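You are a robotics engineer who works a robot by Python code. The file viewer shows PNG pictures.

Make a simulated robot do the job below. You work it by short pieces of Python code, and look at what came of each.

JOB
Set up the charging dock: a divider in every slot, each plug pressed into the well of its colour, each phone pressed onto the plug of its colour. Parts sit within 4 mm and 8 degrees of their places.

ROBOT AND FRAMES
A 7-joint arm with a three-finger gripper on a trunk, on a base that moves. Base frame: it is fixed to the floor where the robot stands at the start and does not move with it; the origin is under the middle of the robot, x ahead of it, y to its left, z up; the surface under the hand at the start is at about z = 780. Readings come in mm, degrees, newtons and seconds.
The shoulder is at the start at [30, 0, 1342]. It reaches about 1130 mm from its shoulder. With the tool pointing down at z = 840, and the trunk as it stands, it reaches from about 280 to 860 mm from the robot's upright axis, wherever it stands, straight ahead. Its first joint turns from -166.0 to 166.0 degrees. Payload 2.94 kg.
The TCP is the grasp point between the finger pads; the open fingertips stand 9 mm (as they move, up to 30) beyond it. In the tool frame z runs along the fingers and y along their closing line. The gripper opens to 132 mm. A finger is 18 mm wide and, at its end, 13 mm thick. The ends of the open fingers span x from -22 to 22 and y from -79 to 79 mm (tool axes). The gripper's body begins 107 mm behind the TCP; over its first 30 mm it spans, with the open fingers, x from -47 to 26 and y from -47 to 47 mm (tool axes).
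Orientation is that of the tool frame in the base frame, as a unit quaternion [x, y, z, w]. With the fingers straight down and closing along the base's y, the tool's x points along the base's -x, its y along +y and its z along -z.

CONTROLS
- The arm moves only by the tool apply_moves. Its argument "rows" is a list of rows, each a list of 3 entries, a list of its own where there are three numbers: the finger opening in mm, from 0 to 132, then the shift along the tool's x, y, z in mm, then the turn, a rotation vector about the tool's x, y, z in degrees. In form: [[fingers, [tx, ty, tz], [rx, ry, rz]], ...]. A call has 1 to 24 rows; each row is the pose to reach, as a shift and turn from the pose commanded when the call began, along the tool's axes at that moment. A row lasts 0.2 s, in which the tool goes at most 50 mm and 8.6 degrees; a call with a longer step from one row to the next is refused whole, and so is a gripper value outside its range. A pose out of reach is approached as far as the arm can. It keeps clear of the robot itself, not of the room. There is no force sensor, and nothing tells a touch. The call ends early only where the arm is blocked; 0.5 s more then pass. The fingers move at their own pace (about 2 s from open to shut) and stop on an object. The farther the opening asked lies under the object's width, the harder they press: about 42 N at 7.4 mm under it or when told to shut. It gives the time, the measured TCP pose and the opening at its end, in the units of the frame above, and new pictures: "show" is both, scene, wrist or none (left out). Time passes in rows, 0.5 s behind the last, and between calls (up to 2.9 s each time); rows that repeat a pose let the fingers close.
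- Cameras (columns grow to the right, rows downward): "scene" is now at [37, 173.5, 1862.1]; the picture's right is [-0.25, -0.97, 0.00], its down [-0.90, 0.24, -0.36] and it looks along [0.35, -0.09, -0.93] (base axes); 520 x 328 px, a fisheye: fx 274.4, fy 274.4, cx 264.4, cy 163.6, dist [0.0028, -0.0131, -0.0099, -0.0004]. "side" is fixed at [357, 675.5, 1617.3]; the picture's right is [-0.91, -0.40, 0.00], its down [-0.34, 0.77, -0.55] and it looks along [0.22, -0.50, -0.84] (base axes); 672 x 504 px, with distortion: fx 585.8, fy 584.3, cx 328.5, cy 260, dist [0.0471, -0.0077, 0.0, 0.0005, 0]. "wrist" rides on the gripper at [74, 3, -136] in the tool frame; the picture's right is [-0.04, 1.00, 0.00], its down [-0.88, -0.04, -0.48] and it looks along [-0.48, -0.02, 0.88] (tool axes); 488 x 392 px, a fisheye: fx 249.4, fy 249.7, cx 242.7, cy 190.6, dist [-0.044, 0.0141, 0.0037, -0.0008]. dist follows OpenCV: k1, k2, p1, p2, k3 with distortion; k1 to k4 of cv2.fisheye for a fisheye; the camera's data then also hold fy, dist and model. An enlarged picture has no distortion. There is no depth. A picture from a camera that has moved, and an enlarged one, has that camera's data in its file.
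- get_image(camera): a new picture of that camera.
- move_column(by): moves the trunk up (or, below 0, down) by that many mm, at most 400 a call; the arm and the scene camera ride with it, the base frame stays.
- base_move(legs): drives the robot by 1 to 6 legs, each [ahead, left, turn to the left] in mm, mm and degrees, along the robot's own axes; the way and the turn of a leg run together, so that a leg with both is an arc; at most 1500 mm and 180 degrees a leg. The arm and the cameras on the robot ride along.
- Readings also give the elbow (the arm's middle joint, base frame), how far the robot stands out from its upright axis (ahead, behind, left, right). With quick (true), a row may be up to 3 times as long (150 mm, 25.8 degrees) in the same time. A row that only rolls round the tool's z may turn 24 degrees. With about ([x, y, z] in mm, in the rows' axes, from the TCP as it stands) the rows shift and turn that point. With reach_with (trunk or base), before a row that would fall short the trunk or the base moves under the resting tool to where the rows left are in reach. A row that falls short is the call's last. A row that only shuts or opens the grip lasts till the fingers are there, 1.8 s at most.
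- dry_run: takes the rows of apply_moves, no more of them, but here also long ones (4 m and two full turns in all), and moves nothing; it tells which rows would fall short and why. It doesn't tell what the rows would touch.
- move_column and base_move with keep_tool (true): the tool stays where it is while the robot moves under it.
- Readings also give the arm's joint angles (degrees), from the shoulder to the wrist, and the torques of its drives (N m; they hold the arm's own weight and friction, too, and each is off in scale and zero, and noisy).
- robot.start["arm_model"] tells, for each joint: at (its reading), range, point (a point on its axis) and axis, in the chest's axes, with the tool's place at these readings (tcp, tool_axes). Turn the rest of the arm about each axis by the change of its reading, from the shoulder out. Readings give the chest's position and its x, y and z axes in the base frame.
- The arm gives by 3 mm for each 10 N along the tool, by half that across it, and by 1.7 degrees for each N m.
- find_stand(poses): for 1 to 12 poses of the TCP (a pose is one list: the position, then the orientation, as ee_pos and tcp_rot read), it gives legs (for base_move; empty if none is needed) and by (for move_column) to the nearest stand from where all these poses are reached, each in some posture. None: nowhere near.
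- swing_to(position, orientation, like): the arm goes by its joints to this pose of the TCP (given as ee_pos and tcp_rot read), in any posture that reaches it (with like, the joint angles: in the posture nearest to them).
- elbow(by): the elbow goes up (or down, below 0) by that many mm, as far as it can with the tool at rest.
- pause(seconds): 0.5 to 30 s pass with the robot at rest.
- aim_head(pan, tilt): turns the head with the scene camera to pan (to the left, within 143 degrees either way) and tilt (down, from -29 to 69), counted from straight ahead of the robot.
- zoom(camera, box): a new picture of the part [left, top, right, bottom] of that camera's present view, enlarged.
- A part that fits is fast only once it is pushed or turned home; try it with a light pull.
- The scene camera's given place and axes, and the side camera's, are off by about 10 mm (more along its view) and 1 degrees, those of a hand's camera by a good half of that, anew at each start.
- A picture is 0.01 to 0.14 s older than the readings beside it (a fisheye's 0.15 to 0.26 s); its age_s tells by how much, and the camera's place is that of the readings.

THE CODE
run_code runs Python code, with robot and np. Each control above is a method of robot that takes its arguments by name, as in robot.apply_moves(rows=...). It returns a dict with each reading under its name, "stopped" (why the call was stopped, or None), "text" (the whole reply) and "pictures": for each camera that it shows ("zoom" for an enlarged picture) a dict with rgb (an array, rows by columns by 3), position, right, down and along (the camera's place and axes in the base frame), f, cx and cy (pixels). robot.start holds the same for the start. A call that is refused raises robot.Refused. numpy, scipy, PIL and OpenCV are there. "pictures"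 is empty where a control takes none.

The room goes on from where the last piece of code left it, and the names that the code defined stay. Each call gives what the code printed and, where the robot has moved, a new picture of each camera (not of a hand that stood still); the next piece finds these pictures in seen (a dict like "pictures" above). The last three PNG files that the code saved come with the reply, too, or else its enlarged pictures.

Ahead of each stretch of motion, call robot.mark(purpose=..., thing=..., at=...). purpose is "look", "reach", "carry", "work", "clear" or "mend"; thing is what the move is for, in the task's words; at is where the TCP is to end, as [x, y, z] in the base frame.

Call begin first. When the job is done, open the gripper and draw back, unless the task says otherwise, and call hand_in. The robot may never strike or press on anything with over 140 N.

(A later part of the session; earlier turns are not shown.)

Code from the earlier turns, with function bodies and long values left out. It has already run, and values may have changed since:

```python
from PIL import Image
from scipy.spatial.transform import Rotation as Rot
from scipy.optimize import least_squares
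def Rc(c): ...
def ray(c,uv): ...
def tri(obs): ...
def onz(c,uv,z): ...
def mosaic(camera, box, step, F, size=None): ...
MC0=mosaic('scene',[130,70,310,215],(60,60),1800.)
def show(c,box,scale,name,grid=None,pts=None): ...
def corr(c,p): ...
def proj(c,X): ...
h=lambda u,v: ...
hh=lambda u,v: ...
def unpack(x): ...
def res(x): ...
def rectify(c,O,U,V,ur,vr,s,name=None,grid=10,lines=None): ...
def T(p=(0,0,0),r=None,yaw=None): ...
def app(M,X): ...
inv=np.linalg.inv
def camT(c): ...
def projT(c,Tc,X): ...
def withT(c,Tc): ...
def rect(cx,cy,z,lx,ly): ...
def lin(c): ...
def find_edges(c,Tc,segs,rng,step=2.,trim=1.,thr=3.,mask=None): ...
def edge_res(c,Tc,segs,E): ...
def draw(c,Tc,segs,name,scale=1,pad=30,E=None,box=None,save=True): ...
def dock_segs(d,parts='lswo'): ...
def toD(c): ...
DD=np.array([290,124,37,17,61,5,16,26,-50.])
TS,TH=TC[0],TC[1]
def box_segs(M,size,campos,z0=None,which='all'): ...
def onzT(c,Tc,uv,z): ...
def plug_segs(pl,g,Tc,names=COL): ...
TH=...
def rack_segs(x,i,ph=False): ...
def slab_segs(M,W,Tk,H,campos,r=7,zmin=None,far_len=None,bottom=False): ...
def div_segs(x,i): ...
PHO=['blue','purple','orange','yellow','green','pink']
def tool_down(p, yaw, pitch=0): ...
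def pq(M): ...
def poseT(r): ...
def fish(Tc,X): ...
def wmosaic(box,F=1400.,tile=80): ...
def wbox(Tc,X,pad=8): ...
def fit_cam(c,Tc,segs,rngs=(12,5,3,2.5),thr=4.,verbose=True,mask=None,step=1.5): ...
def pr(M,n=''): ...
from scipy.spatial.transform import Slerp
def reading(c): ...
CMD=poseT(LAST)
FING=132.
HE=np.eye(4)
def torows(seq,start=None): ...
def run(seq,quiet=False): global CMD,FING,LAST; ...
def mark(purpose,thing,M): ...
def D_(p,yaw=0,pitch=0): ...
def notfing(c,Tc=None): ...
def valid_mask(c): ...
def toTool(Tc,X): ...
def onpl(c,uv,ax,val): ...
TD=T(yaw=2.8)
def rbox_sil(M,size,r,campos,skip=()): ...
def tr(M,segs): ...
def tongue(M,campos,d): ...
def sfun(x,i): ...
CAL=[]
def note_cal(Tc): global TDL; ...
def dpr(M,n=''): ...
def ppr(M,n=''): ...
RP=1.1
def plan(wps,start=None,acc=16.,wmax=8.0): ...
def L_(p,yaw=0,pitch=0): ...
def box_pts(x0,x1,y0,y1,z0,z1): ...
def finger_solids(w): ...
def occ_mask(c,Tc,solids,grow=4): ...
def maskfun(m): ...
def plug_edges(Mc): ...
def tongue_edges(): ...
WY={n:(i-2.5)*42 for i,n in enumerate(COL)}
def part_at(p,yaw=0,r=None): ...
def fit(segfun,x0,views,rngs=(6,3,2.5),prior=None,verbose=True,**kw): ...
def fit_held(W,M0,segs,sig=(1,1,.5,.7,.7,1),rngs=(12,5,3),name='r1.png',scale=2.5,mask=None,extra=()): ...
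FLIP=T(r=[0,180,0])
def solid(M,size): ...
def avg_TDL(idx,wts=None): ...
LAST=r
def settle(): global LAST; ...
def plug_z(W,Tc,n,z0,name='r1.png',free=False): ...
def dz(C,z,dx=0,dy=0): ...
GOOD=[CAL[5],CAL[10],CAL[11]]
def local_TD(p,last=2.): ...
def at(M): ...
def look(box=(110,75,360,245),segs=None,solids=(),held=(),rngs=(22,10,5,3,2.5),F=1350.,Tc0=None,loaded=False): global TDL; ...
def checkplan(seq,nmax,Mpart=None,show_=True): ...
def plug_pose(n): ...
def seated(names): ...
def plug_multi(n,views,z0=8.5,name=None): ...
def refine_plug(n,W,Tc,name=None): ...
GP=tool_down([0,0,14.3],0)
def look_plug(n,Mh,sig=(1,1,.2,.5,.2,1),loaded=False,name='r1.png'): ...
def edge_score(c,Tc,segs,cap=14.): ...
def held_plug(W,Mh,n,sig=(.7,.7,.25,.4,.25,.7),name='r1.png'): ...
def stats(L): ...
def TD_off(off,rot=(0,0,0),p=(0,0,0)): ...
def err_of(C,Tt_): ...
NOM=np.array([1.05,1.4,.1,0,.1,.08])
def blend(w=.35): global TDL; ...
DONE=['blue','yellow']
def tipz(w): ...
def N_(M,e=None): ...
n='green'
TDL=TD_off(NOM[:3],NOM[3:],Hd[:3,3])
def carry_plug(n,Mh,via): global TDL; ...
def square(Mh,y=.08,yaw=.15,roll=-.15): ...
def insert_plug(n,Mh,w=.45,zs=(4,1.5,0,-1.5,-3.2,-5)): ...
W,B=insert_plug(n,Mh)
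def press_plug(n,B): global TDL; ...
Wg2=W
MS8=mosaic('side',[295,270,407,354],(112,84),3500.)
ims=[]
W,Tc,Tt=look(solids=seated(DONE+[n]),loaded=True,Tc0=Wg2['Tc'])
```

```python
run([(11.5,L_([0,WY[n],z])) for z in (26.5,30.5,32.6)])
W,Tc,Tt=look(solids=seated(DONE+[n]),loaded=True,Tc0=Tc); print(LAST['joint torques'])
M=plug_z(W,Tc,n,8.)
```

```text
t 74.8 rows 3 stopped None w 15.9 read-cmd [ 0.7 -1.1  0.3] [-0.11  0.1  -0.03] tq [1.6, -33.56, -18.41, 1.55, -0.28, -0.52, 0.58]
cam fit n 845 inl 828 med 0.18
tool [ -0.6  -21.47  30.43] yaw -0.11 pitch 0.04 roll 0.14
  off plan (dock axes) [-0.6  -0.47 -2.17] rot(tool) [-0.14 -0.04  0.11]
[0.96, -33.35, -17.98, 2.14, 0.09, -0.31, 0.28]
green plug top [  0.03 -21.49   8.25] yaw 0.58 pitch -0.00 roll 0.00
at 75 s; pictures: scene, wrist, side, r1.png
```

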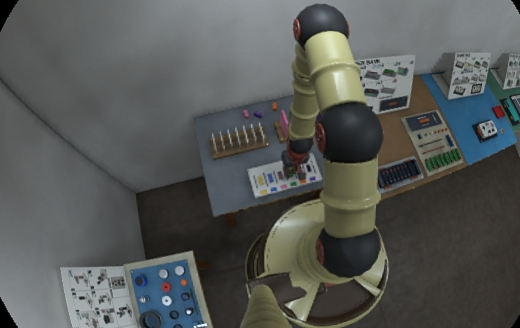

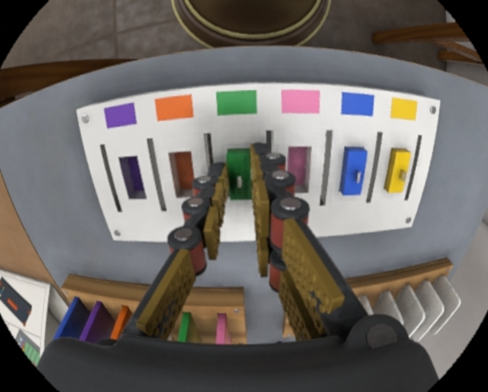

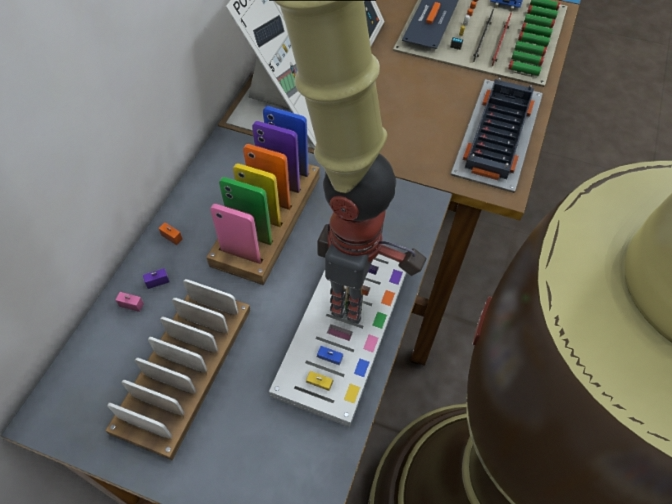

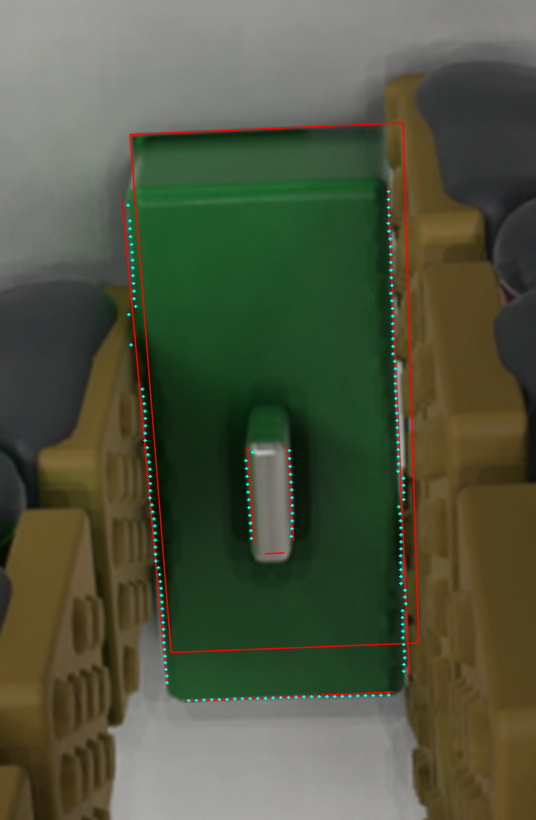

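```python
DONE.append('green')
def surf(x0,x1,y0,y1,z0,z1,d=6):
    g=[np.linspace(a,b,max(2,int(np.ceil((b-a)/d))+1)) for a,b in ((x0,x1),(y0,y1),(z0,z1))]
    X=np.stack(np.meshgrid(*g,indexing='ij'),-1); m=np.ones(X.shape[:3],bool); m[1:-1,1:-1,1:-1]=False; return X[m]
def hand_pts(w):
    h_=w/2; tz=tipz(w); S=[]
    for sg,xs in ((1,(4,22)),(1,(-22,-4)),(-1,(-9,9))):
        S.append(surf(*xs,*sorted([sg*h_,sg*(h_+13)]),tz-24,tz,3))
        S.append(surf(xs[0]-1.5,xs[1]+1.5,*sorted([sg*h_,sg*(h_+20.5)]),tz-90,tz-22,4))
        for t in np.linspace(0,1,6):
            yc=(h_+12.8)*(1-t)+37.5*t; zc=(tz-82)*(1-t)-104*t; S.append(surf(*xs,*sorted([sg*(yc-12),sg*(yc+10)]),zc-3,zc+3))
    S+=[surf(-26,26,-47,47,-180,-107),surf(-47,-26,-18,18,-170,-108),surf(30,98,-12,24,-182,-150),surf(62,98,-14,24,-150,-128)]
    a=np.linspace(0,2*np.pi,24,endpoint=False)
    for z,r_ in ((-190,36),(-220,38),(-250,40),(-270,43),(-290,42)): S.append(np.c_[r_*np.cos(a),r_*np.sin(a),np.full(24,z)])
    return np.vstack(S)
DIV_RACK=list(range(7)); DIV_DOCK=[]; PH_RACK=list(PHO); PH_DOCK=[]
PHY={n_:-150+(j-2.5)*40 for j,n_ in enumerate(PHO)}; PHW=dict(blue=75,purple=75,orange=72,yellow=70,green=74,pink=68); PHT=dict(blue=142,purple=145,orange=132,yellow=128,green=138,pink=122)
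def obstacles(skip=()):
    O={'table':(-90,390,-900,330,-60,-24),'wall':(392,500,-900,900,-800,1500),'dock':(-62,62,-145,145,-24,0),'drack':(150,250,25,275,-24,-6),'prack':(150,250,-275,-25,-24,6),'sheet':(180,390,-800,-335,-24,330)}
    for j in DIV_RACK: y=150+(j-3)*34; O['rdiv%d'%j]=(158,242,y-2,y+2,-6,54)
    for j in DIV_DOCK: y=(j-3)*42; O['div%d'%j]=(-42,42,y-2,y+2,0,60)
    for p in PH_RACK: O['r'+p]=(200-PHW[p]/2,200+PHW[p]/2,PHY[p]-4.3,PHY[p]+4.3,6,PHT[p])
    for p in PH_DOCK: O['d'+p]=(-PHW[p]/2,PHW[p]/2,WY[p]-4.3,WY[p]+4.3,8,PHT[p]+26)
    for p in DONE: O['plug'+p]=(-18,18,WY[p]-8,WY[p]+8,0,8); O['tongue'+p]=(-4,4,WY[p]-1.2,WY[p]+1.2,8,14)
    return {k:v for k,v in O.items() if k not in skip}
def clearance(seq,held=None,skip=(),lim=15):
    O=obstacles(skip); best={}; prev=(FING,CMD); Ti=inv(TD_off(NOM[:3],NOM[3:]))
    for i,(f,M) in enumerate(seq):
        sl=Slerp([0,1],Rot.from_matrix([prev[1][:3,:3],M[:3,:3]]))
        for t in (.25,.5,.75,1):
            X=np.eye(4); X[:3,:3]=sl(t).as_matrix(); X[:3,3]=prev[1][:3,3]*(1-t)+M[:3,3]*t
            for nm,pts_ in (('hand',hand_pts(max(f,LAST['width'] if held is not None else f))),('held',held)):
                if pts_ is None: continue
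                Q=app(Ti@X,pts_)
                for k_,b in O.items():
                    lo=np.array(b[::2]);hi=np.array(b[1::2]); d=np.linalg.norm(np.maximum(np.maximum(lo-Q,Q-hi),0),axis=1).min()
                    if d<best.get((nm,k_),(lim,))[0]: best[(nm,k_)]=(round(float(d),1),i)
        prev=(f,M)
    print('clearances',{a+'-'+b:v for (a,b),v in best.items()})
    return best
n='pink'; Mb=plug_pose(n); Hd=Mb@tool_down([0,0,42],0)
TDL=TD_off(NOM[:3],NOM[3:],Hd[:3,3]); f0=FING; FING=24.
seq=plan([dict(M=N_(tool_down([0,-21,66],0)),r=20),dict(M=N_(tool_down([135,25,112],2)),r=50),dict(M=N_(tool_down([322,82,112],5.6)),r=34),dict(M=N_(Hd),v=22)])
checkplan(seq,24); clearance(seq); FING=f0
print(robot.dry_run(rows=torows(seq))['text'])
```

```text
24.0 [  0.15 -21.46  40.69] yaw -0.00 pitch -0.00 roll -0.00
 24.0 [  4.23 -20.08  62.41] yaw -0.00 pitch -0.00 roll -0.00
 24.0 [35.52 -9.38 78.55] yaw 0.52 pitch -0.00 roll 0.00
 24.0 [75.69  4.36 92.17] yaw 1.12 pitch -0.00 roll 0.00
 24.0 [116.22  18.09 104.57] yaw 1.72 pitch -0.00 roll 0.00
 24.0 [158.13  31.63 111.25] yaw 2.44 pitch -0.00 roll 0.00
 24.0 [200.69  44.79 112.23] yaw 3.26 pitch -0.00 roll 0.00
 24.0 [243.32  57.84 112.15] yaw 4.08 pitch -0.00 roll 0.00
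 24.0 [284.7   70.52 112.08] yaw 4.88 pitch -0.00 roll 0.00
 24.0 [312.94  79.12 105.43] yaw 5.53 pitch -0.00 roll 0.00
 24.0 [324.57  82.55  88.19] yaw 5.60 pitch -0.00 roll 0.00
 24.0 [328.25  83.52  67.25] yaw 5.61 pitch -0.00 roll 0.00
 24.0 [330.96  84.2   47.44] yaw 5.61 pitch -0.00 roll 0.00
 24.0 [331.98  84.46  40.  ] yaw 5.61 pitch -0.00 roll 0.00
clearances {'hand-dock': (4.3, 0), 'hand-pluggreen': (4.0, 0), 'hand-tonguegreen': (10.5, 1), 'hand-wall': (11.5, 13)}
every row is in reach
at 75 s; pictures: scene, wrist, side
```

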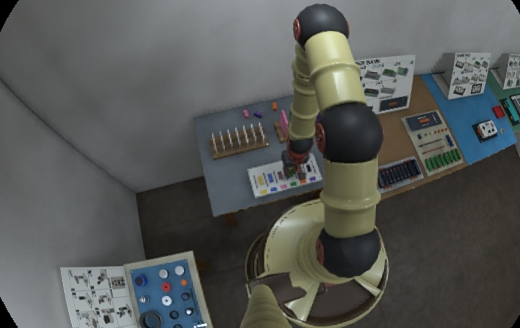

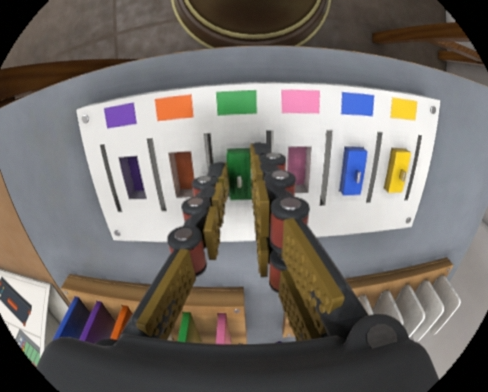

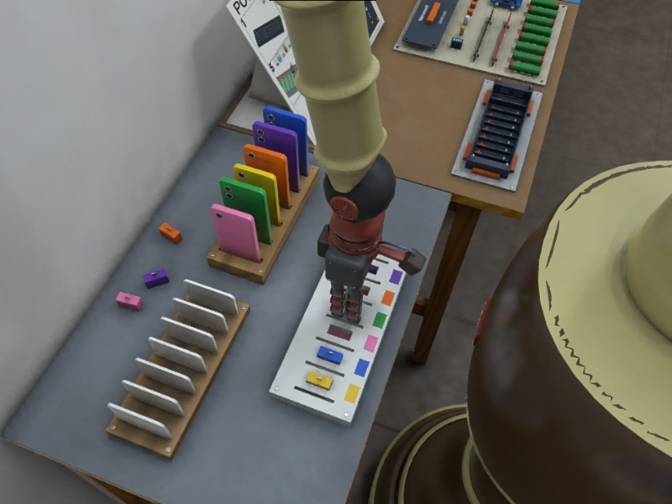

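```python
mark('clear','green plug',N_(tool_down([0,-21,60],0)))
run([(24,CMD)])
mark('reach',n+' plug',N_(Mb@GP))
run(seq); print(LAST['joint angles'],LAST['elbow'])
def far_segs(names):
    s=[]
    for j in DIV_RACK:
        y=150+(j-3)*34
        for sy in (-2,2): s.append(((166,y+sy,54),(234,y+sy,54)))
    s+=[((250,25,-6),(250,275,-6)),((250,-275,6),(250,-25,6)),((215,25,-6),(250,25,-6)),((215,-25,6),(250,-25,6))]
    return s
def look_far(n,others,box=(110,20,380,240),held=(),e0=None,name='r1.png'):
    """tool pose from the plug(s) and rack edges, the tilt kept near the arm's own"""
    global TDL
    settle(); W=wmosaic(box); Tp=inv(TDL)@CMD; Tc=Tp@HE
    segs=far_segs(others)
    for m_ in others: M=plug_pose(m_); segs+=tr(M,rbox_sil(M,(36,16,22),RP,Tc[:3,3]))
    sol_=[solid(T([200,150+(j-3)*34,50]),(84,4,56)) for j in DIV_RACK]
    m=occ_mask(W,HE,finger_solids(LAST['width'])+list(held)); vm=valid_mask(W); mk=lambda U:maskfun(m)(U)&vm(U)
    x=np.zeros(6); Mx=lambda y:T(Tp[:3,3])@T(y[:3],y[3:])@T(-Tp[:3,3])@Tp
    for rng in (24,12,6,3,3):
        E=find_edges(W,Mx(x)@HE,segs,rng,step=1,trim=.5,thr=3,mask=mk); cs=max(.5,rng/6)
        def f(y):
            r=edge_res(W,Mx(y)@HE,segs,E); return np.r_[np.sign(r)*cs*np.sqrt(np.log1p((r/cs)**2)),2*y/np.array([4,4,2,.25,.25,.4])]
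        x=least_squares(f,x).x
    r=edge_res(W,Mx(x)@HE,segs,E); print('n',len(r),'inl',(abs(r)<.8).sum(),'off plan',x)
    Tt=Mx(x); Tc=Tt@HE; dpr(Tt,'tool'); CAL.append((CMD.copy(),Tt.copy())); GOOD.append(CAL[-1]); print('err',err_of(*CAL[-1])); TDL=CMD@inv(Tt)
    W['Tc']=Tc
    if name: draw(W,Tc,segs,name,.7,E=E,box=[0,0,W['rgb'].shape[1],W['rgb'].shape[0]])
    return W,Tc,Tt
W,Tc,Tt=look_far(n,['pink','purple'])
```

```text
t 76.2 rows 1 stopped None w 24.2 read-cmd [ 0.6 -1.9 -1.3] [-0.11  0.1   0.2 ] tq [0.53, -28.04, -15.27, 1.29, 0.08, -0.01, 0.26]
t 79.3 rows 14 stopped None w 24.2 read-cmd [-0.1 -2.1 -2.9] [0.1  0.11 0.07] tq [0.65, -42.39, -26.49, -8.84, 0.11, -0.13, 0.27]
[-7.2, 69.3, 2.3, 77.5, 0.2, 30.3, -0.9] [571.4, 336.3, 1449.8]
n 415 inl 304 off plan [-0.73 -0.57  1.72 -0.2  -0.16 -0.05]
tool [331.26  83.88  41.72] yaw 5.57 pitch 0.14 roll -0.22
err [ 0.33  0.82  1.83 -0.2  -0.06  0.03]
at 80 s; pictures: scene, wrist, side, r1.png
```

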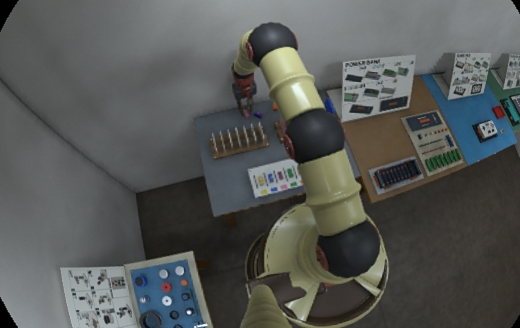

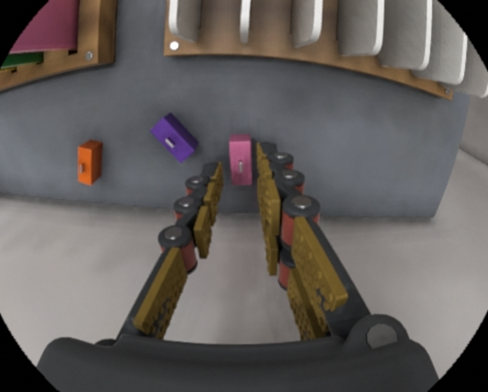

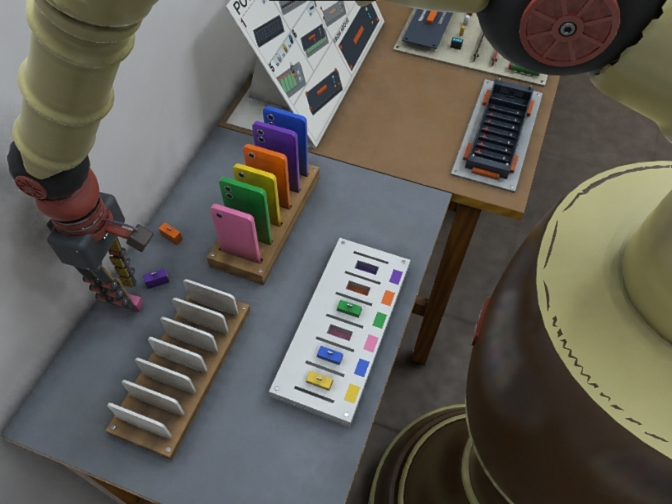

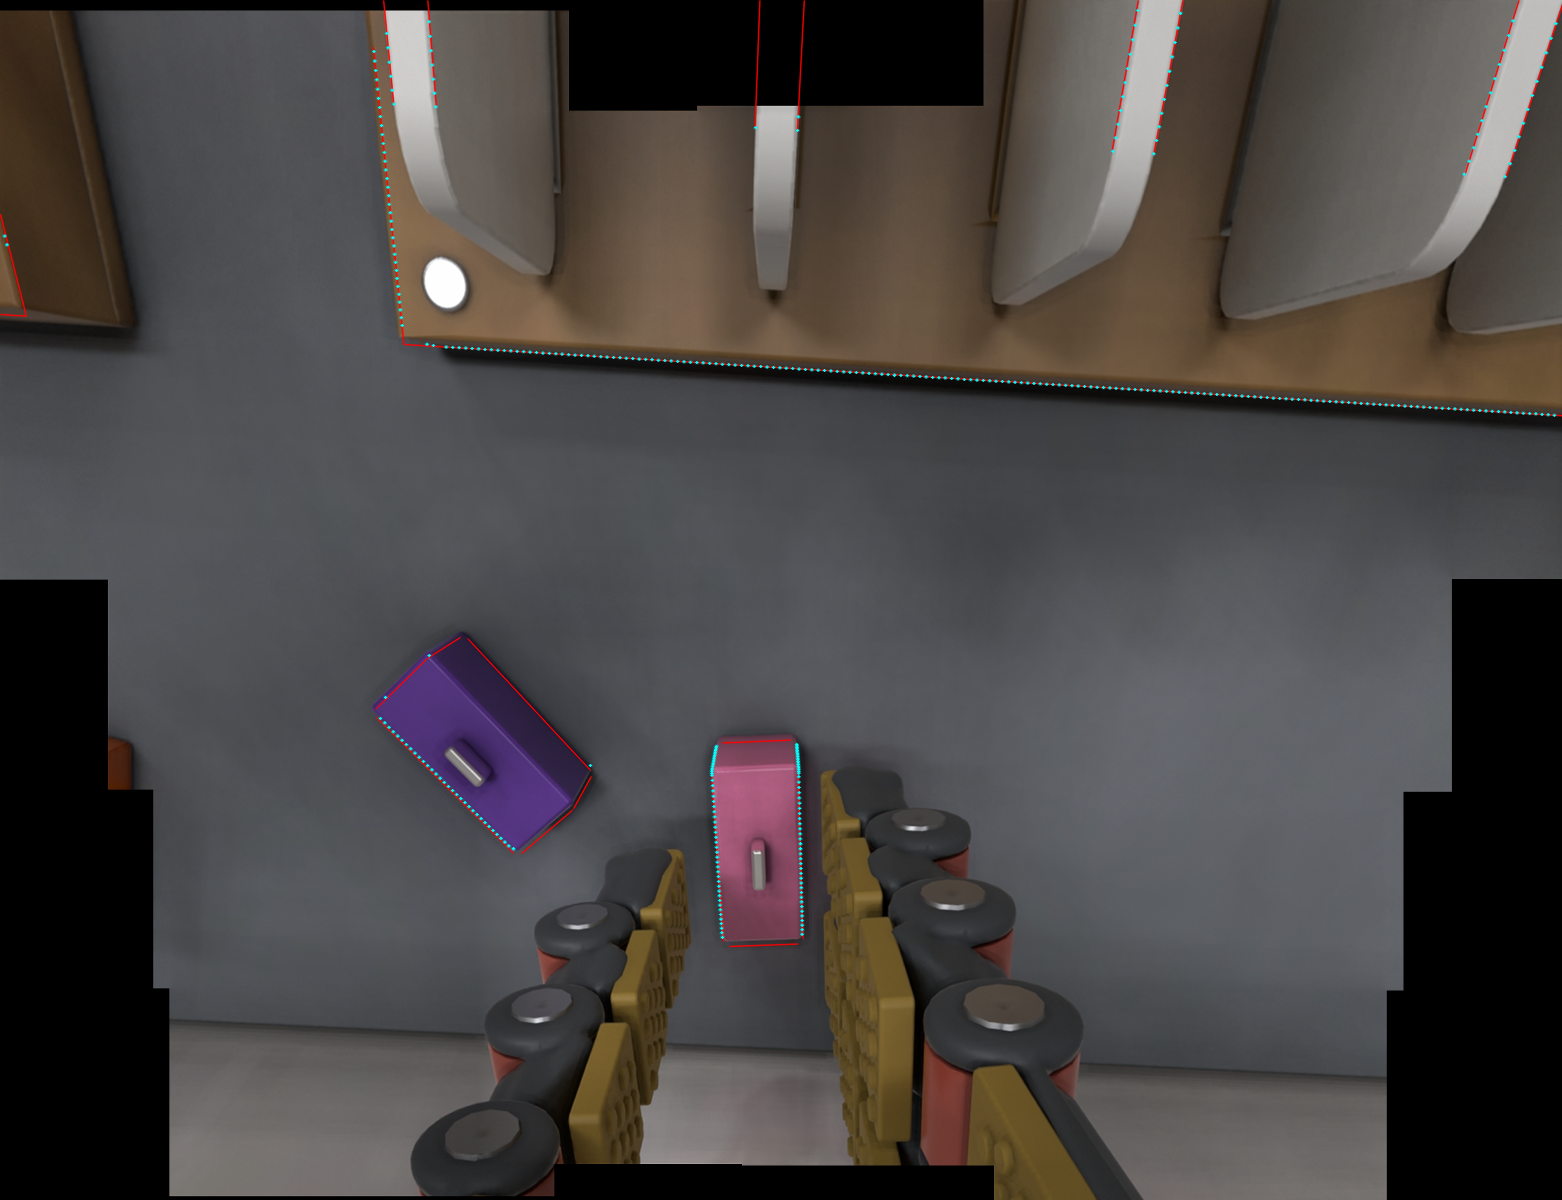

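```python
Mb=refine_plug(n,W,Tc,name='r1.png'); ppr(Mb)
def dock_views(scene_box=(235,145,330,205)):
    ms=mosaic('side',[262,225,420,430],(112,84),3500.)
    mc=mosaic('scene',list(scene_box),(55,55),1700.)
    Th=inv(TD)@camT(mc)@inv(camT(MC0))@T([498.76,275.56,801.9],yaw=2.8)@TH if False else None
    return ms,mc
ms,mc=dock_views()
Th=inv(TD)@camT(mc)@(inv(camT(MC0))@TD@TH)
Th,E,s=fit_cam(mc,Th,dock_segs(DD,'lo'),rngs=(14,7,4,2.5))
for nn in DONE: plug_multi(nn,[(ms,TS,1),(mc,Th,.6)])
s=[]
for nn in DONE: M=T([0,WY[nn],8]); s+=tr(M,rect(0,0,-.3,35.4,15.4))
draw(ms,TS,s,'r2.png',2,pad=60);
```

```text
[-1.18 -0.04 -0.39] n [186] med 0.25
 [330.81  84.3   -2.  ] yaw 5.23 pitch -0.00 roll 0.00
cam fit n 585 inl 583 med 0.05
blue plug top [ 0.01 62.61  7.73] yaw -0.15 pitch -0.00 roll 0.00
yellow plug top [  0.12 104.94   7.46] yaw -0.06 pitch -0.00 roll 0.00
green plug top [  0.09 -21.47   8.32] yaw 0.25 pitch -0.00 roll 0.00
at 80 s; pictures: r1.png, r2.png
```

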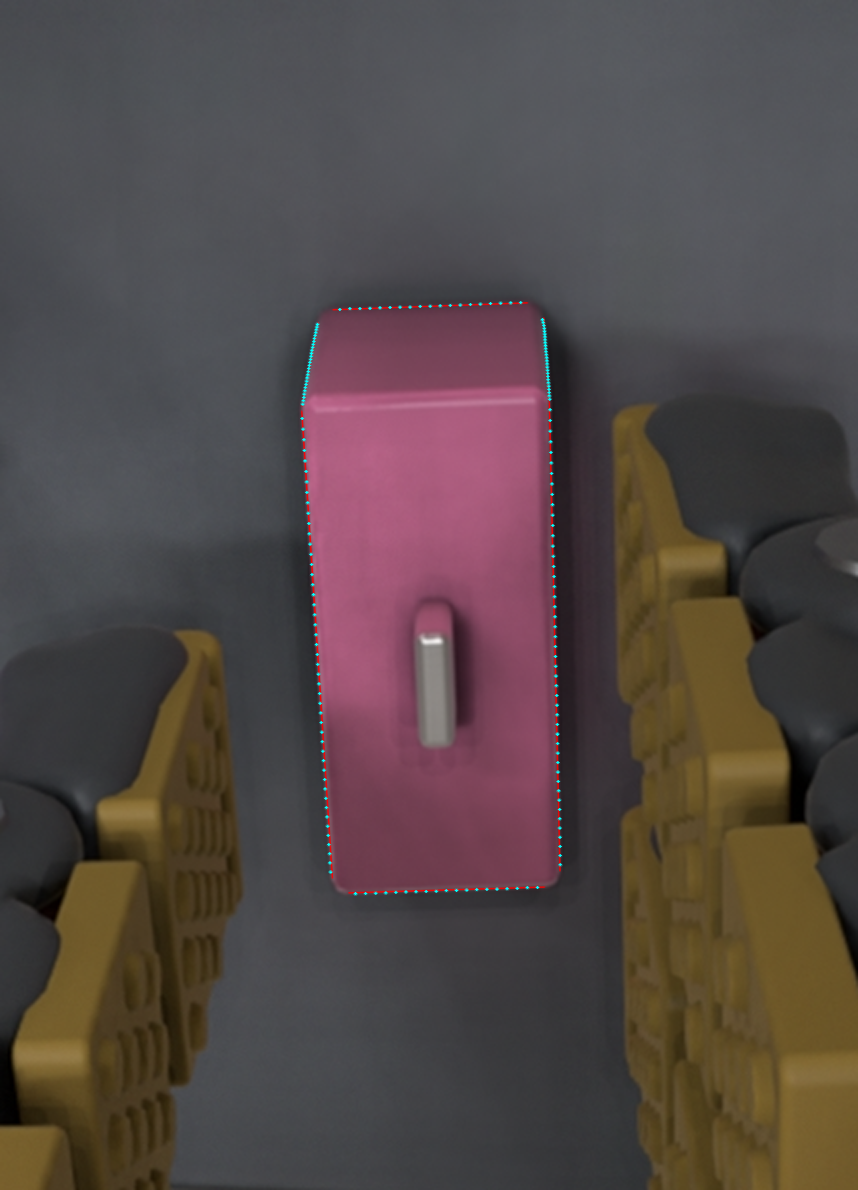

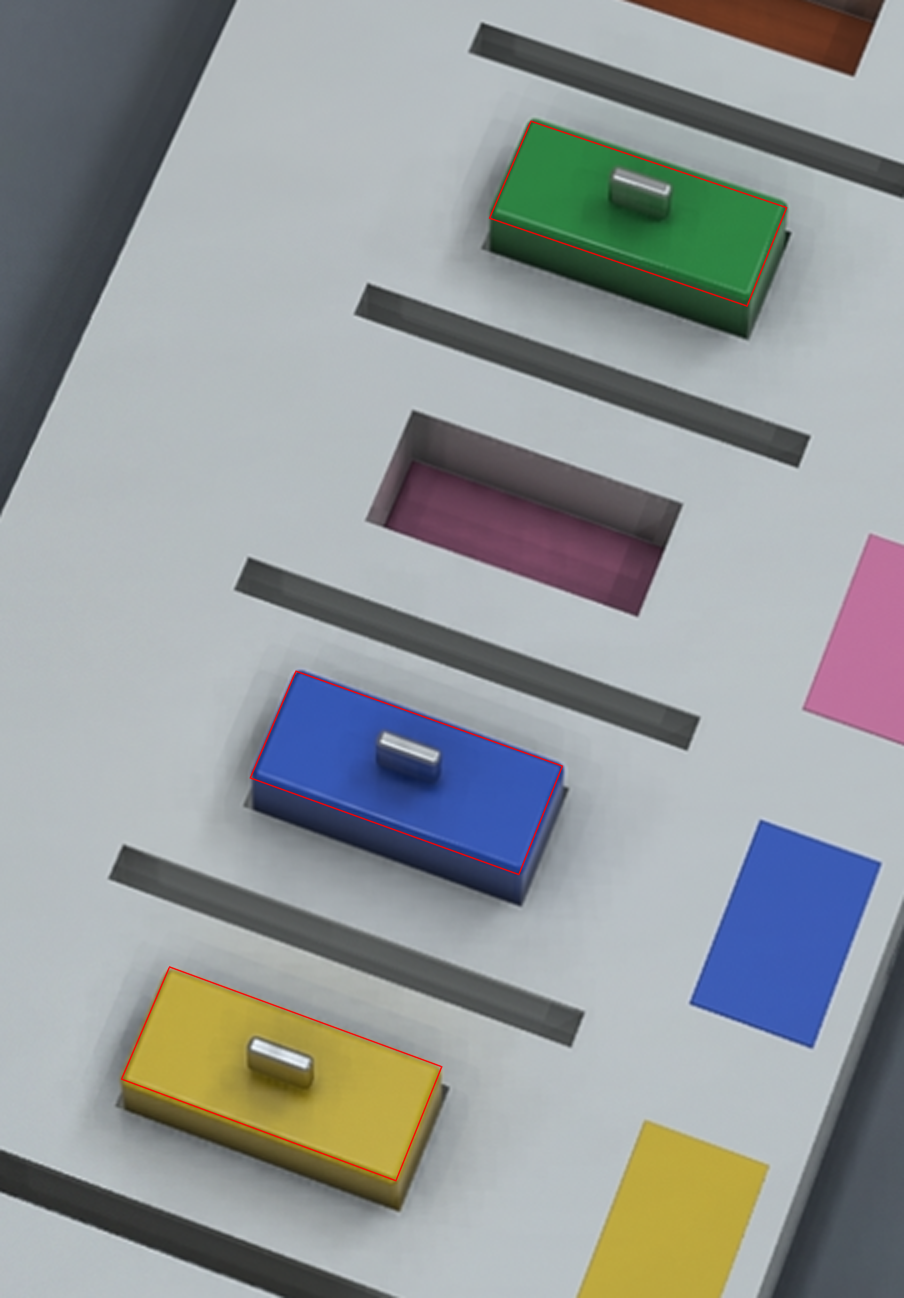

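```python
blend(.45)
G=TDL@Mb@GP
run(checkplan(plan([dict(M=G,v=14)],acc=10),5,show_=False)+[(13,G)])
assert 14.5<LAST['width']<17.5
def far_segs(names):
    s=[]
    for j in DIV_RACK:
        y=150+(j-3)*34
        for sy in (-2,2): s.append(((166,y+sy,54),(234,y+sy,54)))
    return s+[((215,25,-6),(250,25,-6)),((215,-25,6),(250,-25,6))]
W,Tc,Tt=look_far(n,['purple','orange'],box=(70,0,380,240),held=[solid(inv(GP),(38,18,23))])
Mh=square(inv(Tt)@Mb@T([0,0,.3])); ppr(FLIP@Mh,'expected in hand')
Mh=held_plug(W,Mh,n,sig=(.7,.15,.4,.2,.15,.3),name='r2.png')
```

```text
error now [ 0.33  0.82  1.83 -0.2  -0.06  0.03] used [ 0.72  1.14  0.88 -0.09  0.03  0.06]
t 82.3 rows 5 stopped None w 15.8 read-cmd [ 0.2 -2.2 -0.3] [-0.26  0.13  0.29] tq [0.15, -42.25, -26.81, -8.97, -0.03, -0.03, 0.3]
n 274 inl 182 off plan [ 0.36  0.46 -0.94  0.07 -0.16  0.09]
tool [331.18  84.76  11.36] yaw 5.32 pitch 0.16 roll 0.06
err [ 1.07  1.55 -0.06 -0.02 -0.13  0.15]
expected in hand [ -0.44   0.08 -13.06] yaw 0.15 pitch -0.16 roll -0.15
x search 0.7
[-0.34 -0.02  0.41 -0.03  0.    0.05] n [272] med 0.3
plug in hand [ -0.08   0.06 -12.65] yaw 0.20 pitch -0.17 roll -0.18
plug bottom in dock [331.13  84.78 -23.29] yaw 5.52 pitch -0.00 roll -0.12
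at 83 s; pictures: scene, wrist, side
```

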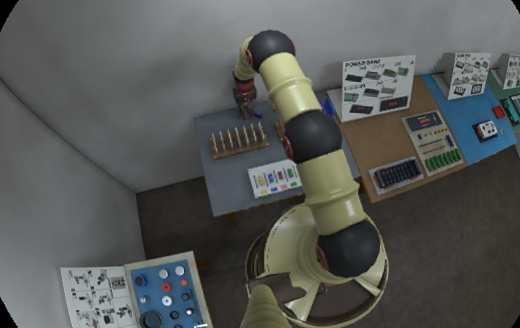

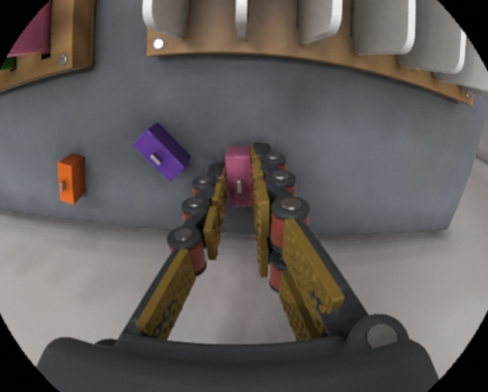

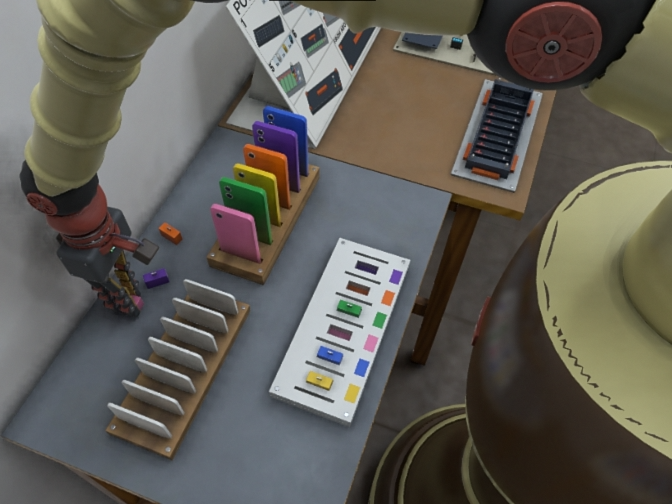

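```python
NOM=np.array([1.0,1.45,.05,-.1,.05,.08])
Mh=Mh@T([.1,0,-.15])
def carry_plug(n,Mh,via,go=True):
    global TDL
    Hd=T([0,WY[n],22+7])@inv(Mh)
    seq=plan(via+[dict(M=N_(T([0,0,30])@Hd),r=22),dict(M=N_(Hd),v=14)])
    TDL=TD_off(NOM[:3],NOM[3:],Hd[:3,3]); checkplan(seq,24,Mh)
    b=clearance(seq,held=app(Mh,surf(-18,18,-8,8,-22,0,4)),skip=('table',))
    assert all(v[0]>4 for v in b.values())
    mark('carry',n+' plug',N_(T([0,WY[n],17])@inv(Mh))); run(seq)
    W,Tc,Tt=look(held=[solid(Mh,(38,18,23))],solids=seated(DONE)); print(err_of(*CAL[-1]))
    return held_plug(W,Mh,n,sig=(.4,.12,.15,.2,.15,.3))
Mh=carry_plug(n,Mh,[dict(M=N_(tool_down([326,82,114],5)),r=40),dict(M=N_(tool_down([125,42,114],1)),r=50)])
```

```text
13.0 [330.62  84.94   5.96] yaw 5.43 pitch -0.19 roll -0.19
 13.0 [329.5   84.39  29.  ] yaw 5.37 pitch -0.18 roll -0.19
 13.0 [327.34  83.4   67.34] yaw 5.28 pitch -0.17 roll -0.18
 13.0 [300.62  77.58  99.33] yaw 4.72 pitch -0.17 roll -0.18
 13.0 [256.51  68.72 100.9 ] yaw 3.82 pitch -0.17 roll -0.18
 13.0 [212.29  59.85 100.95] yaw 2.94 pitch -0.17 roll -0.18
 13.0 [168.06  50.99 100.94] yaw 2.05 pitch -0.17 roll -0.18
 13.0 [123.99  42.53  96.84] yaw 1.18 pitch -0.16 roll -0.18
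 13.0 [80.9  34.84 86.19] yaw 0.78 pitch -0.11 roll -0.12
 13.0 [40.32 27.92 72.55] yaw 0.39 pitch -0.05 roll -0.06
 13.0 [12.53 23.18 62.13] yaw 0.11 pitch -0.02 roll -0.02
 13.0 [ 2.32 21.43 50.04] yaw 0.00 pitch -0.00 roll -0.00
 13.0 [ 0.01 21.01 36.6 ] yaw 0.00 pitch -0.00 roll -0.00
 13.0 [-0. 21. 29.] yaw 0.00 pitch -0.00 roll -0.00
clearances {'hand-wall': (12.6, 0), 'held-dock': (7.0, 13), 'hand-dock': (12.3, 13), 'hand-plugblue': (13.7, 13), 'hand-pluggreen': (13.8, 13)}
t 86.6 rows 14 stopped None w 15.8 read-cmd [ 1.4 -2.1 -2.8] [-0.06  0.09  0.11] tq [0.44, -27.71, -15.86, 1.41, -0.06, -0.1, 0.36]
cam fit n 854 inl 844 med 0.18
tool [-1.19 19.31 43.72] yaw -0.37 pitch 0.10 roll 0.30
  off plan (dock axes) [-1.14 -1.59  1.92] rot(tool) [-0.12  0.06  0.17]
[-0.13 -0.14  1.98  0.02  0.11 -0.09]
x search -0.1
[-0.05 -0.02 -0.04  0.06 -0.01 -0.05] n [281] med 0.45
plug in hand [ -0.14   0.04 -12.83] yaw 0.15 pitch -0.16 roll -0.12
plug bottom in dock [-1.32 19.48  8.89] yaw -0.21 pitch -0.05 roll 0.18
at 87 s; pictures: scene, wrist, side, r1.png
```

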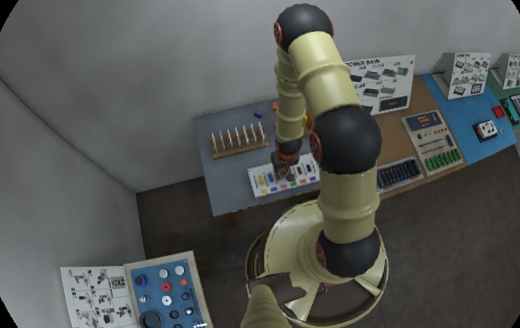

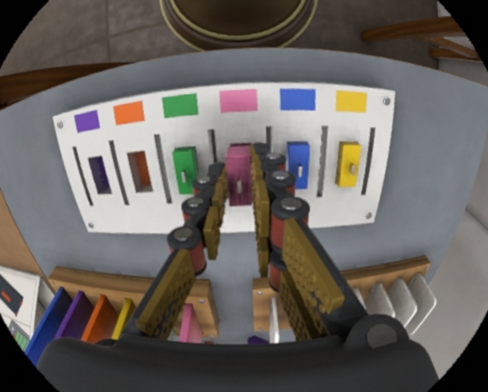

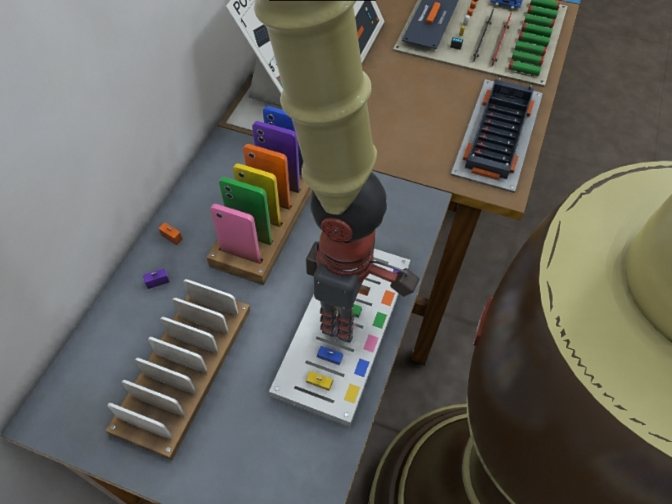

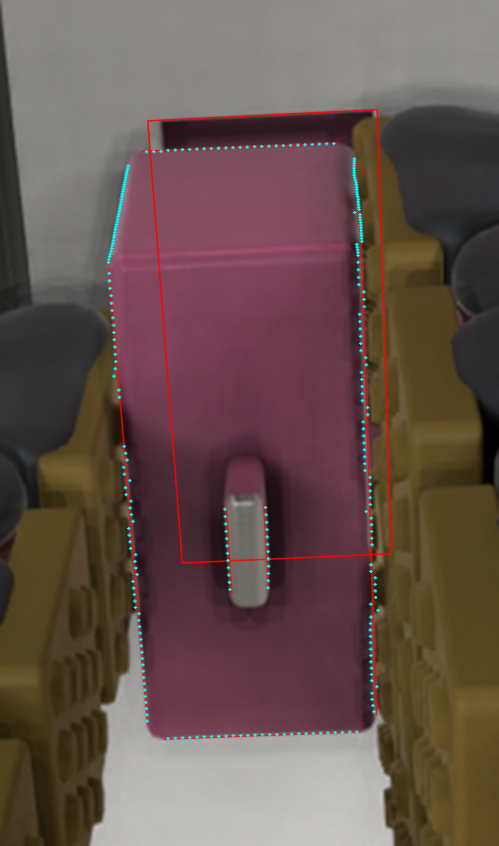

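```python
blend(.2)
run([(13,TDL@T([0,WY[n],22+z])@inv(Mh)) for z in (5.5,3.2,2)])
W,Tc,Tt=look(held=[solid(Mh,(38,18,23))],solids=seated(DONE)); ppr(Tt@Mh@T([0,0,-22]),'plug bottom in dock'); print(err_of(*CAL[-1]))
```

```text
error now [-0.13 -0.14  1.98  0.02  0.11 -0.09] used [ 0.77  1.13  0.44 -0.08  0.06  0.05]
t 88.1 rows 3 stopped None w 15.8 read-cmd [ 0.9 -1.1 -2.1] [-0.14 -0.02  0.19] tq [0.12, -27.13, -15.35, 1.89, 0.07, -0.11, 0.28]
cam fit n 798 inl 788 med 0.18
tool [-0.46 20.45 37.17] yaw -0.37 pitch 0.09 roll 0.30
  off plan (dock axes) [-0.56 -0.49  0.34] rot(tool) [-0.18  0.06  0.22]
plug bottom in dock [-0.6  20.62  2.34] yaw -0.22 pitch -0.06 roll 0.18
[ 0.2   0.63  0.77  0.1   0.13 -0.17]
at 89 s; pictures: scene, wrist, side, 652_zoom.png, 653_zoom.png, 654_zoom.png
```

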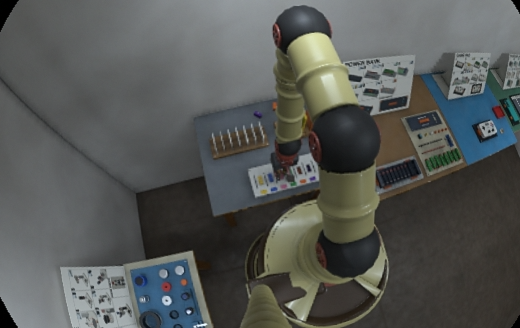

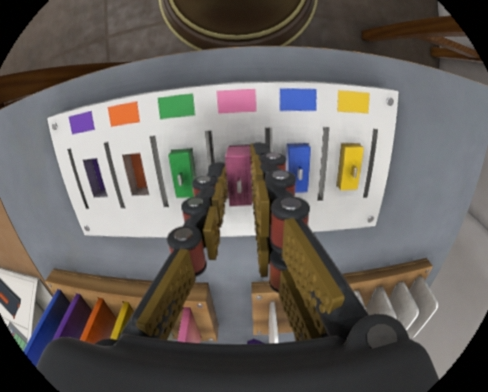

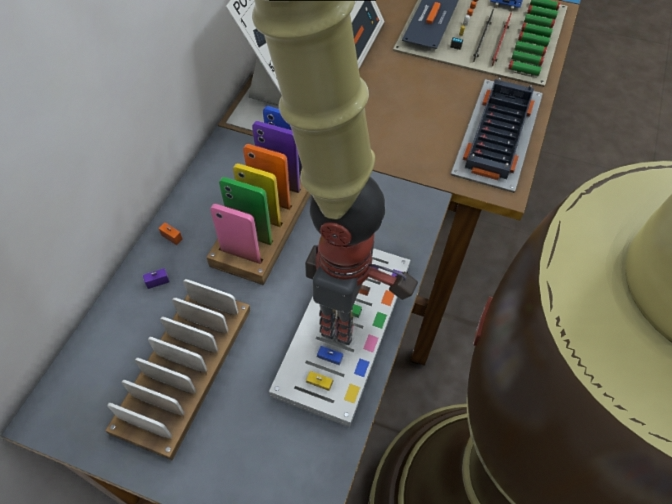

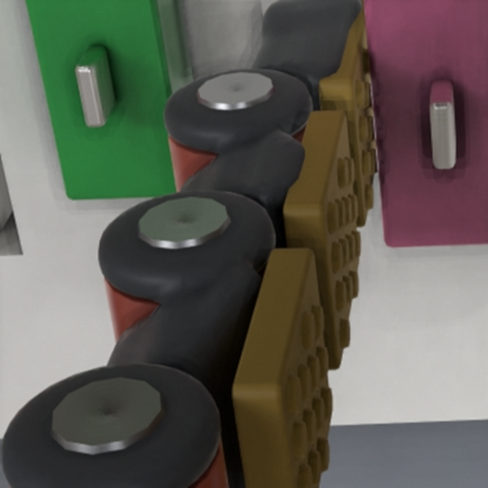

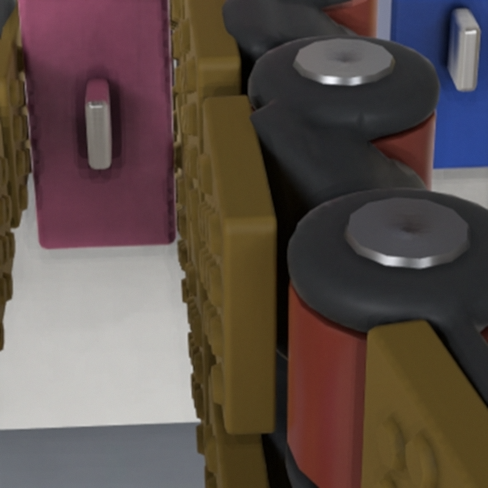

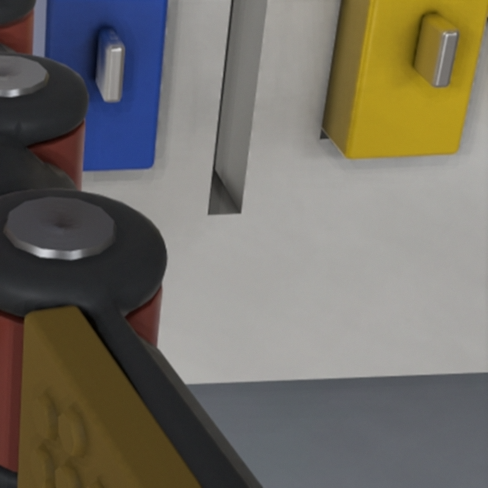

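```python
W,B=insert_plug(n,Mh,w=.65,zs=(.9,-.4,-1.7,-3,-4.4))
```

```text
error now [ 0.2   0.63  0.77  0.1   0.13 -0.17] used [ 0.48  0.92  0.52  0.03  0.1  -0.08]
t 89.9 rows 5 stopped None w 15.8 read-cmd [ 0.4 -0.6 -1.8] [-0.25  0.13  0.32] tq [-0.23, -28.59, -16.58, 0.43, -0.01, -0.45, 0.26]
cam fit n 751 inl 735 med 0.19
tool [ 0.24 20.89 30.46] yaw -0.37 pitch 0.01 roll 0.24
  off plan (dock axes) [ 0.14 -0.05  0.02] rot(tool) [-0.12  0.15  0.22]
plug bottom in dock [ 0.05 21.03 -4.38] yaw -0.22 pitch -0.15 roll 0.12
[ 0.61  0.88  0.54  0.15  0.25 -0.3 ]
at 90 s; pictures: scene, wrist, side, r1.png
```

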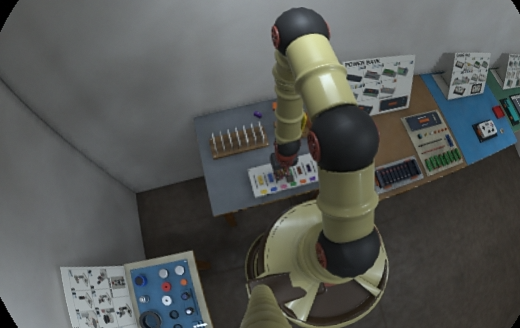

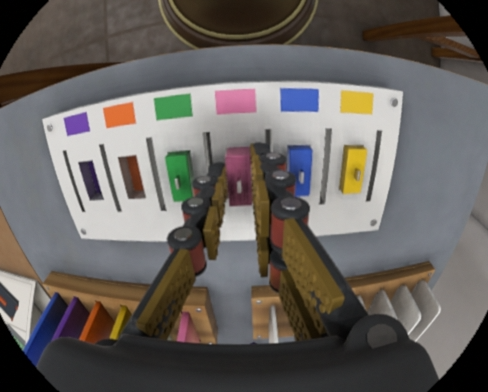

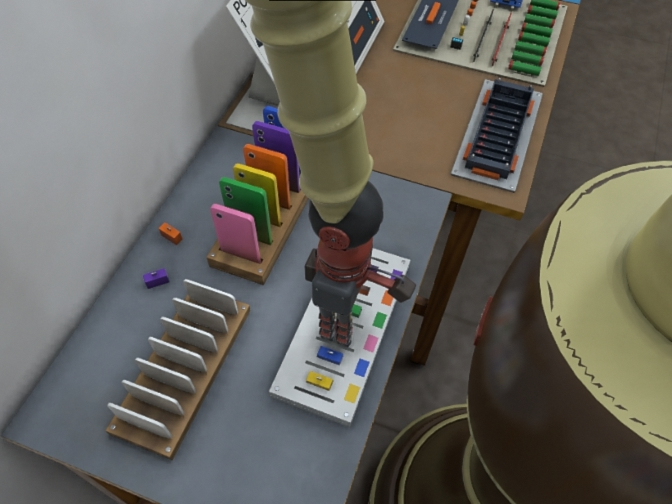

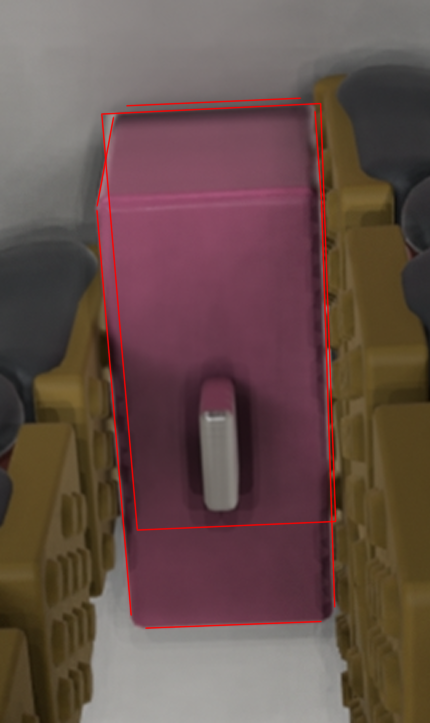

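```python
def press_plug(n,B,w=.4):
    global TDL
    e=w*err_of(*CAL[-1])+(1-w)*NOM; TDL=TD_off(e[:3],e[3:],(0,WY[n],35)); zt=B[2,3]+22
    mark('work',n+' plug',L_([0,WY[n],32]))
    A=L_([0,WY[n],zt+24.2])
    seq=[(20,CMD)]+[(20,M) for f,M in plan([dict(M=A,v=10)],acc=10)]+[(11.5,A),(11.5,A)]
    seq+=[(11.5,L_([0,WY[n],z])) for z in (zt+21,35,31.3,27.6,24.5)]
    run(seq)
    W,Tc,Tt=look(held=[solid(T([0,0,23],r=[0,180,0]),(38,18,10))],solids=seated(DONE+[n]),loaded=True,Tc0=tool_down([0,WY[n],32],0)@HE)
    M=plug_z(W,Tc,n,8.)
    if M[2,3]<8.3: DONE.append(n)
    return W,Tt
W,Tt=press_plug(n,B); print(DONE)
```

```text
t 94.1 rows 11 stopped None w 15.8 read-cmd [-0.5 -1.5 -8.3] [0.11 0.25 0.24] tq [-0.21, -19.04, -11.38, -1.76, -1.17, -0.86, 0.62]
cam fit n 765 inl 755 med 0.18
tool [ 0.28 21.23 31.61] yaw -0.17 pitch -0.07 roll -0.18
  off plan (dock axes) [0.28 0.23 7.11] rot(tool) [0.18 0.07 0.17]
pink plug top [ 0.02 21.2   7.48] yaw 0.40 pitch -0.00 roll 0.00
['blue', 'yellow', 'green', 'pink']
at 95 s; pictures: scene, wrist, side, r1.png
```

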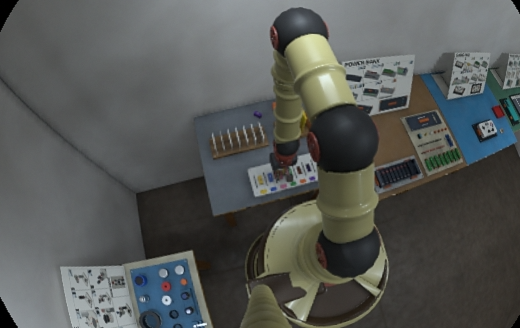

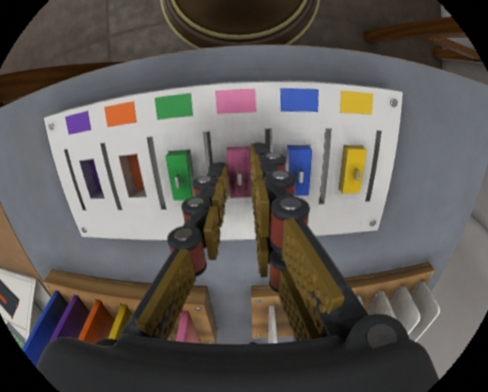

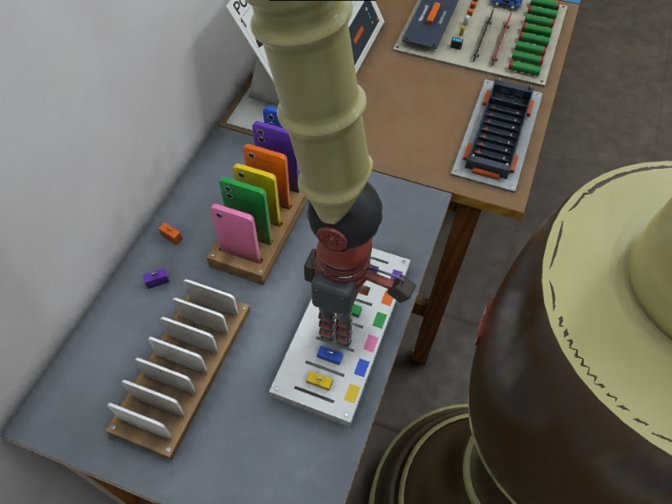

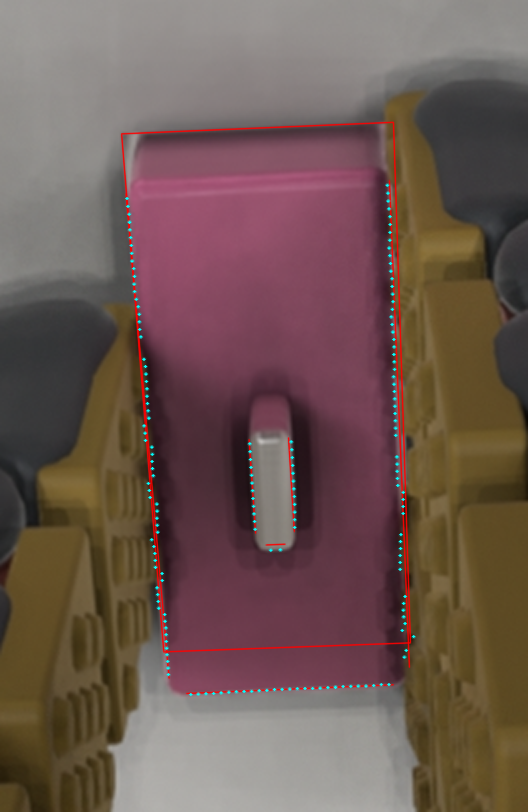

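```python
def release_plug(n,Tt):
    z=Tt[2,3]; A=L_([0,WY[n],z+1.0]); mark('clear',n+' plug',L_([0,WY[n],62]))
    run([(11.5,L_([0,WY[n],z-3])),(11.5,A),(24,A)])
def goto(wps,held=None,skip=(),minc=3.5,Mpart=None,verbose=False,**kw):
    seq=plan(wps,**kw); checkplan(seq,24,Mpart,show_=verbose); b=clearance(seq,held=held,skip=skip)
    assert all(v[0]>minc or v[1]==0 for v in b.values()),b
    run(seq)
release_plug(n,Tt)
p=n; n='purple'; Mb=plug_pose(n); Hd=Mb@tool_down([0,0,42],0)
TDL=TD_off(NOM[:3],NOM[3:],Hd[:3,3]); mark('reach',n+' plug',N_(Mb@GP))
goto([dict(M=N_(tool_down([0,WY[p],66],0)),r=20),dict(M=N_(tool_down([135,28,112],18)),r=50),dict(M=N_(tool_down([310,31.5,112],42.6)),r=34),dict(M=N_(Hd),v=22)])
W,Tc,Tt=look_far(n,['purple','orange'],box=(70,0,400,240))
Mb=refine_plug(n,W,Tc,name='r2.png'); ppr(Mb)
```

```text
t 95.7 rows 3 stopped None w 24.3 read-cmd [-1.3 -1.2 -1.6] [ 0.01 -0.1   0.35] tq [0.34, -28.48, -15.61, 1.66, 0.08, -0.18, 0.28]
clearances {'hand-dock': (4.2, 0), 'hand-plugblue': (8.7, 0), 'hand-tongueblue': (14.6, 0), 'hand-pluggreen': (9.2, 0), 'hand-tonguegreen': (15.0, 0), 'hand-plugpink': (3.7, 0), 'hand-tonguepink': (10.6, 0)}
t 98.8 rows 13 stopped None w 24.3 read-cmd [ 0.3 -0.9 -1.3] [0.15 0.15 0.05] tq [0.68, -41.15, -25.95, -8.35, 0.11, -0.1, 0.3]
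n 398 inl 262 off plan [ 0.94  1.1   0.15 -0.35 -0.28 -0.29]
tool [315.88  32.61  40.15] yaw 42.32 pitch -0.04 roll -0.45
err [ 1.94  2.55  0.21 -0.45 -0.22 -0.21]
[ 0.42 -0.12 -0.27] n [186] med 0.28
 [315.33  31.71  -2.  ] yaw 42.35 pitch -0.00 roll 0.00
at 99 s; pictures: scene, wrist, side, r2.png
```

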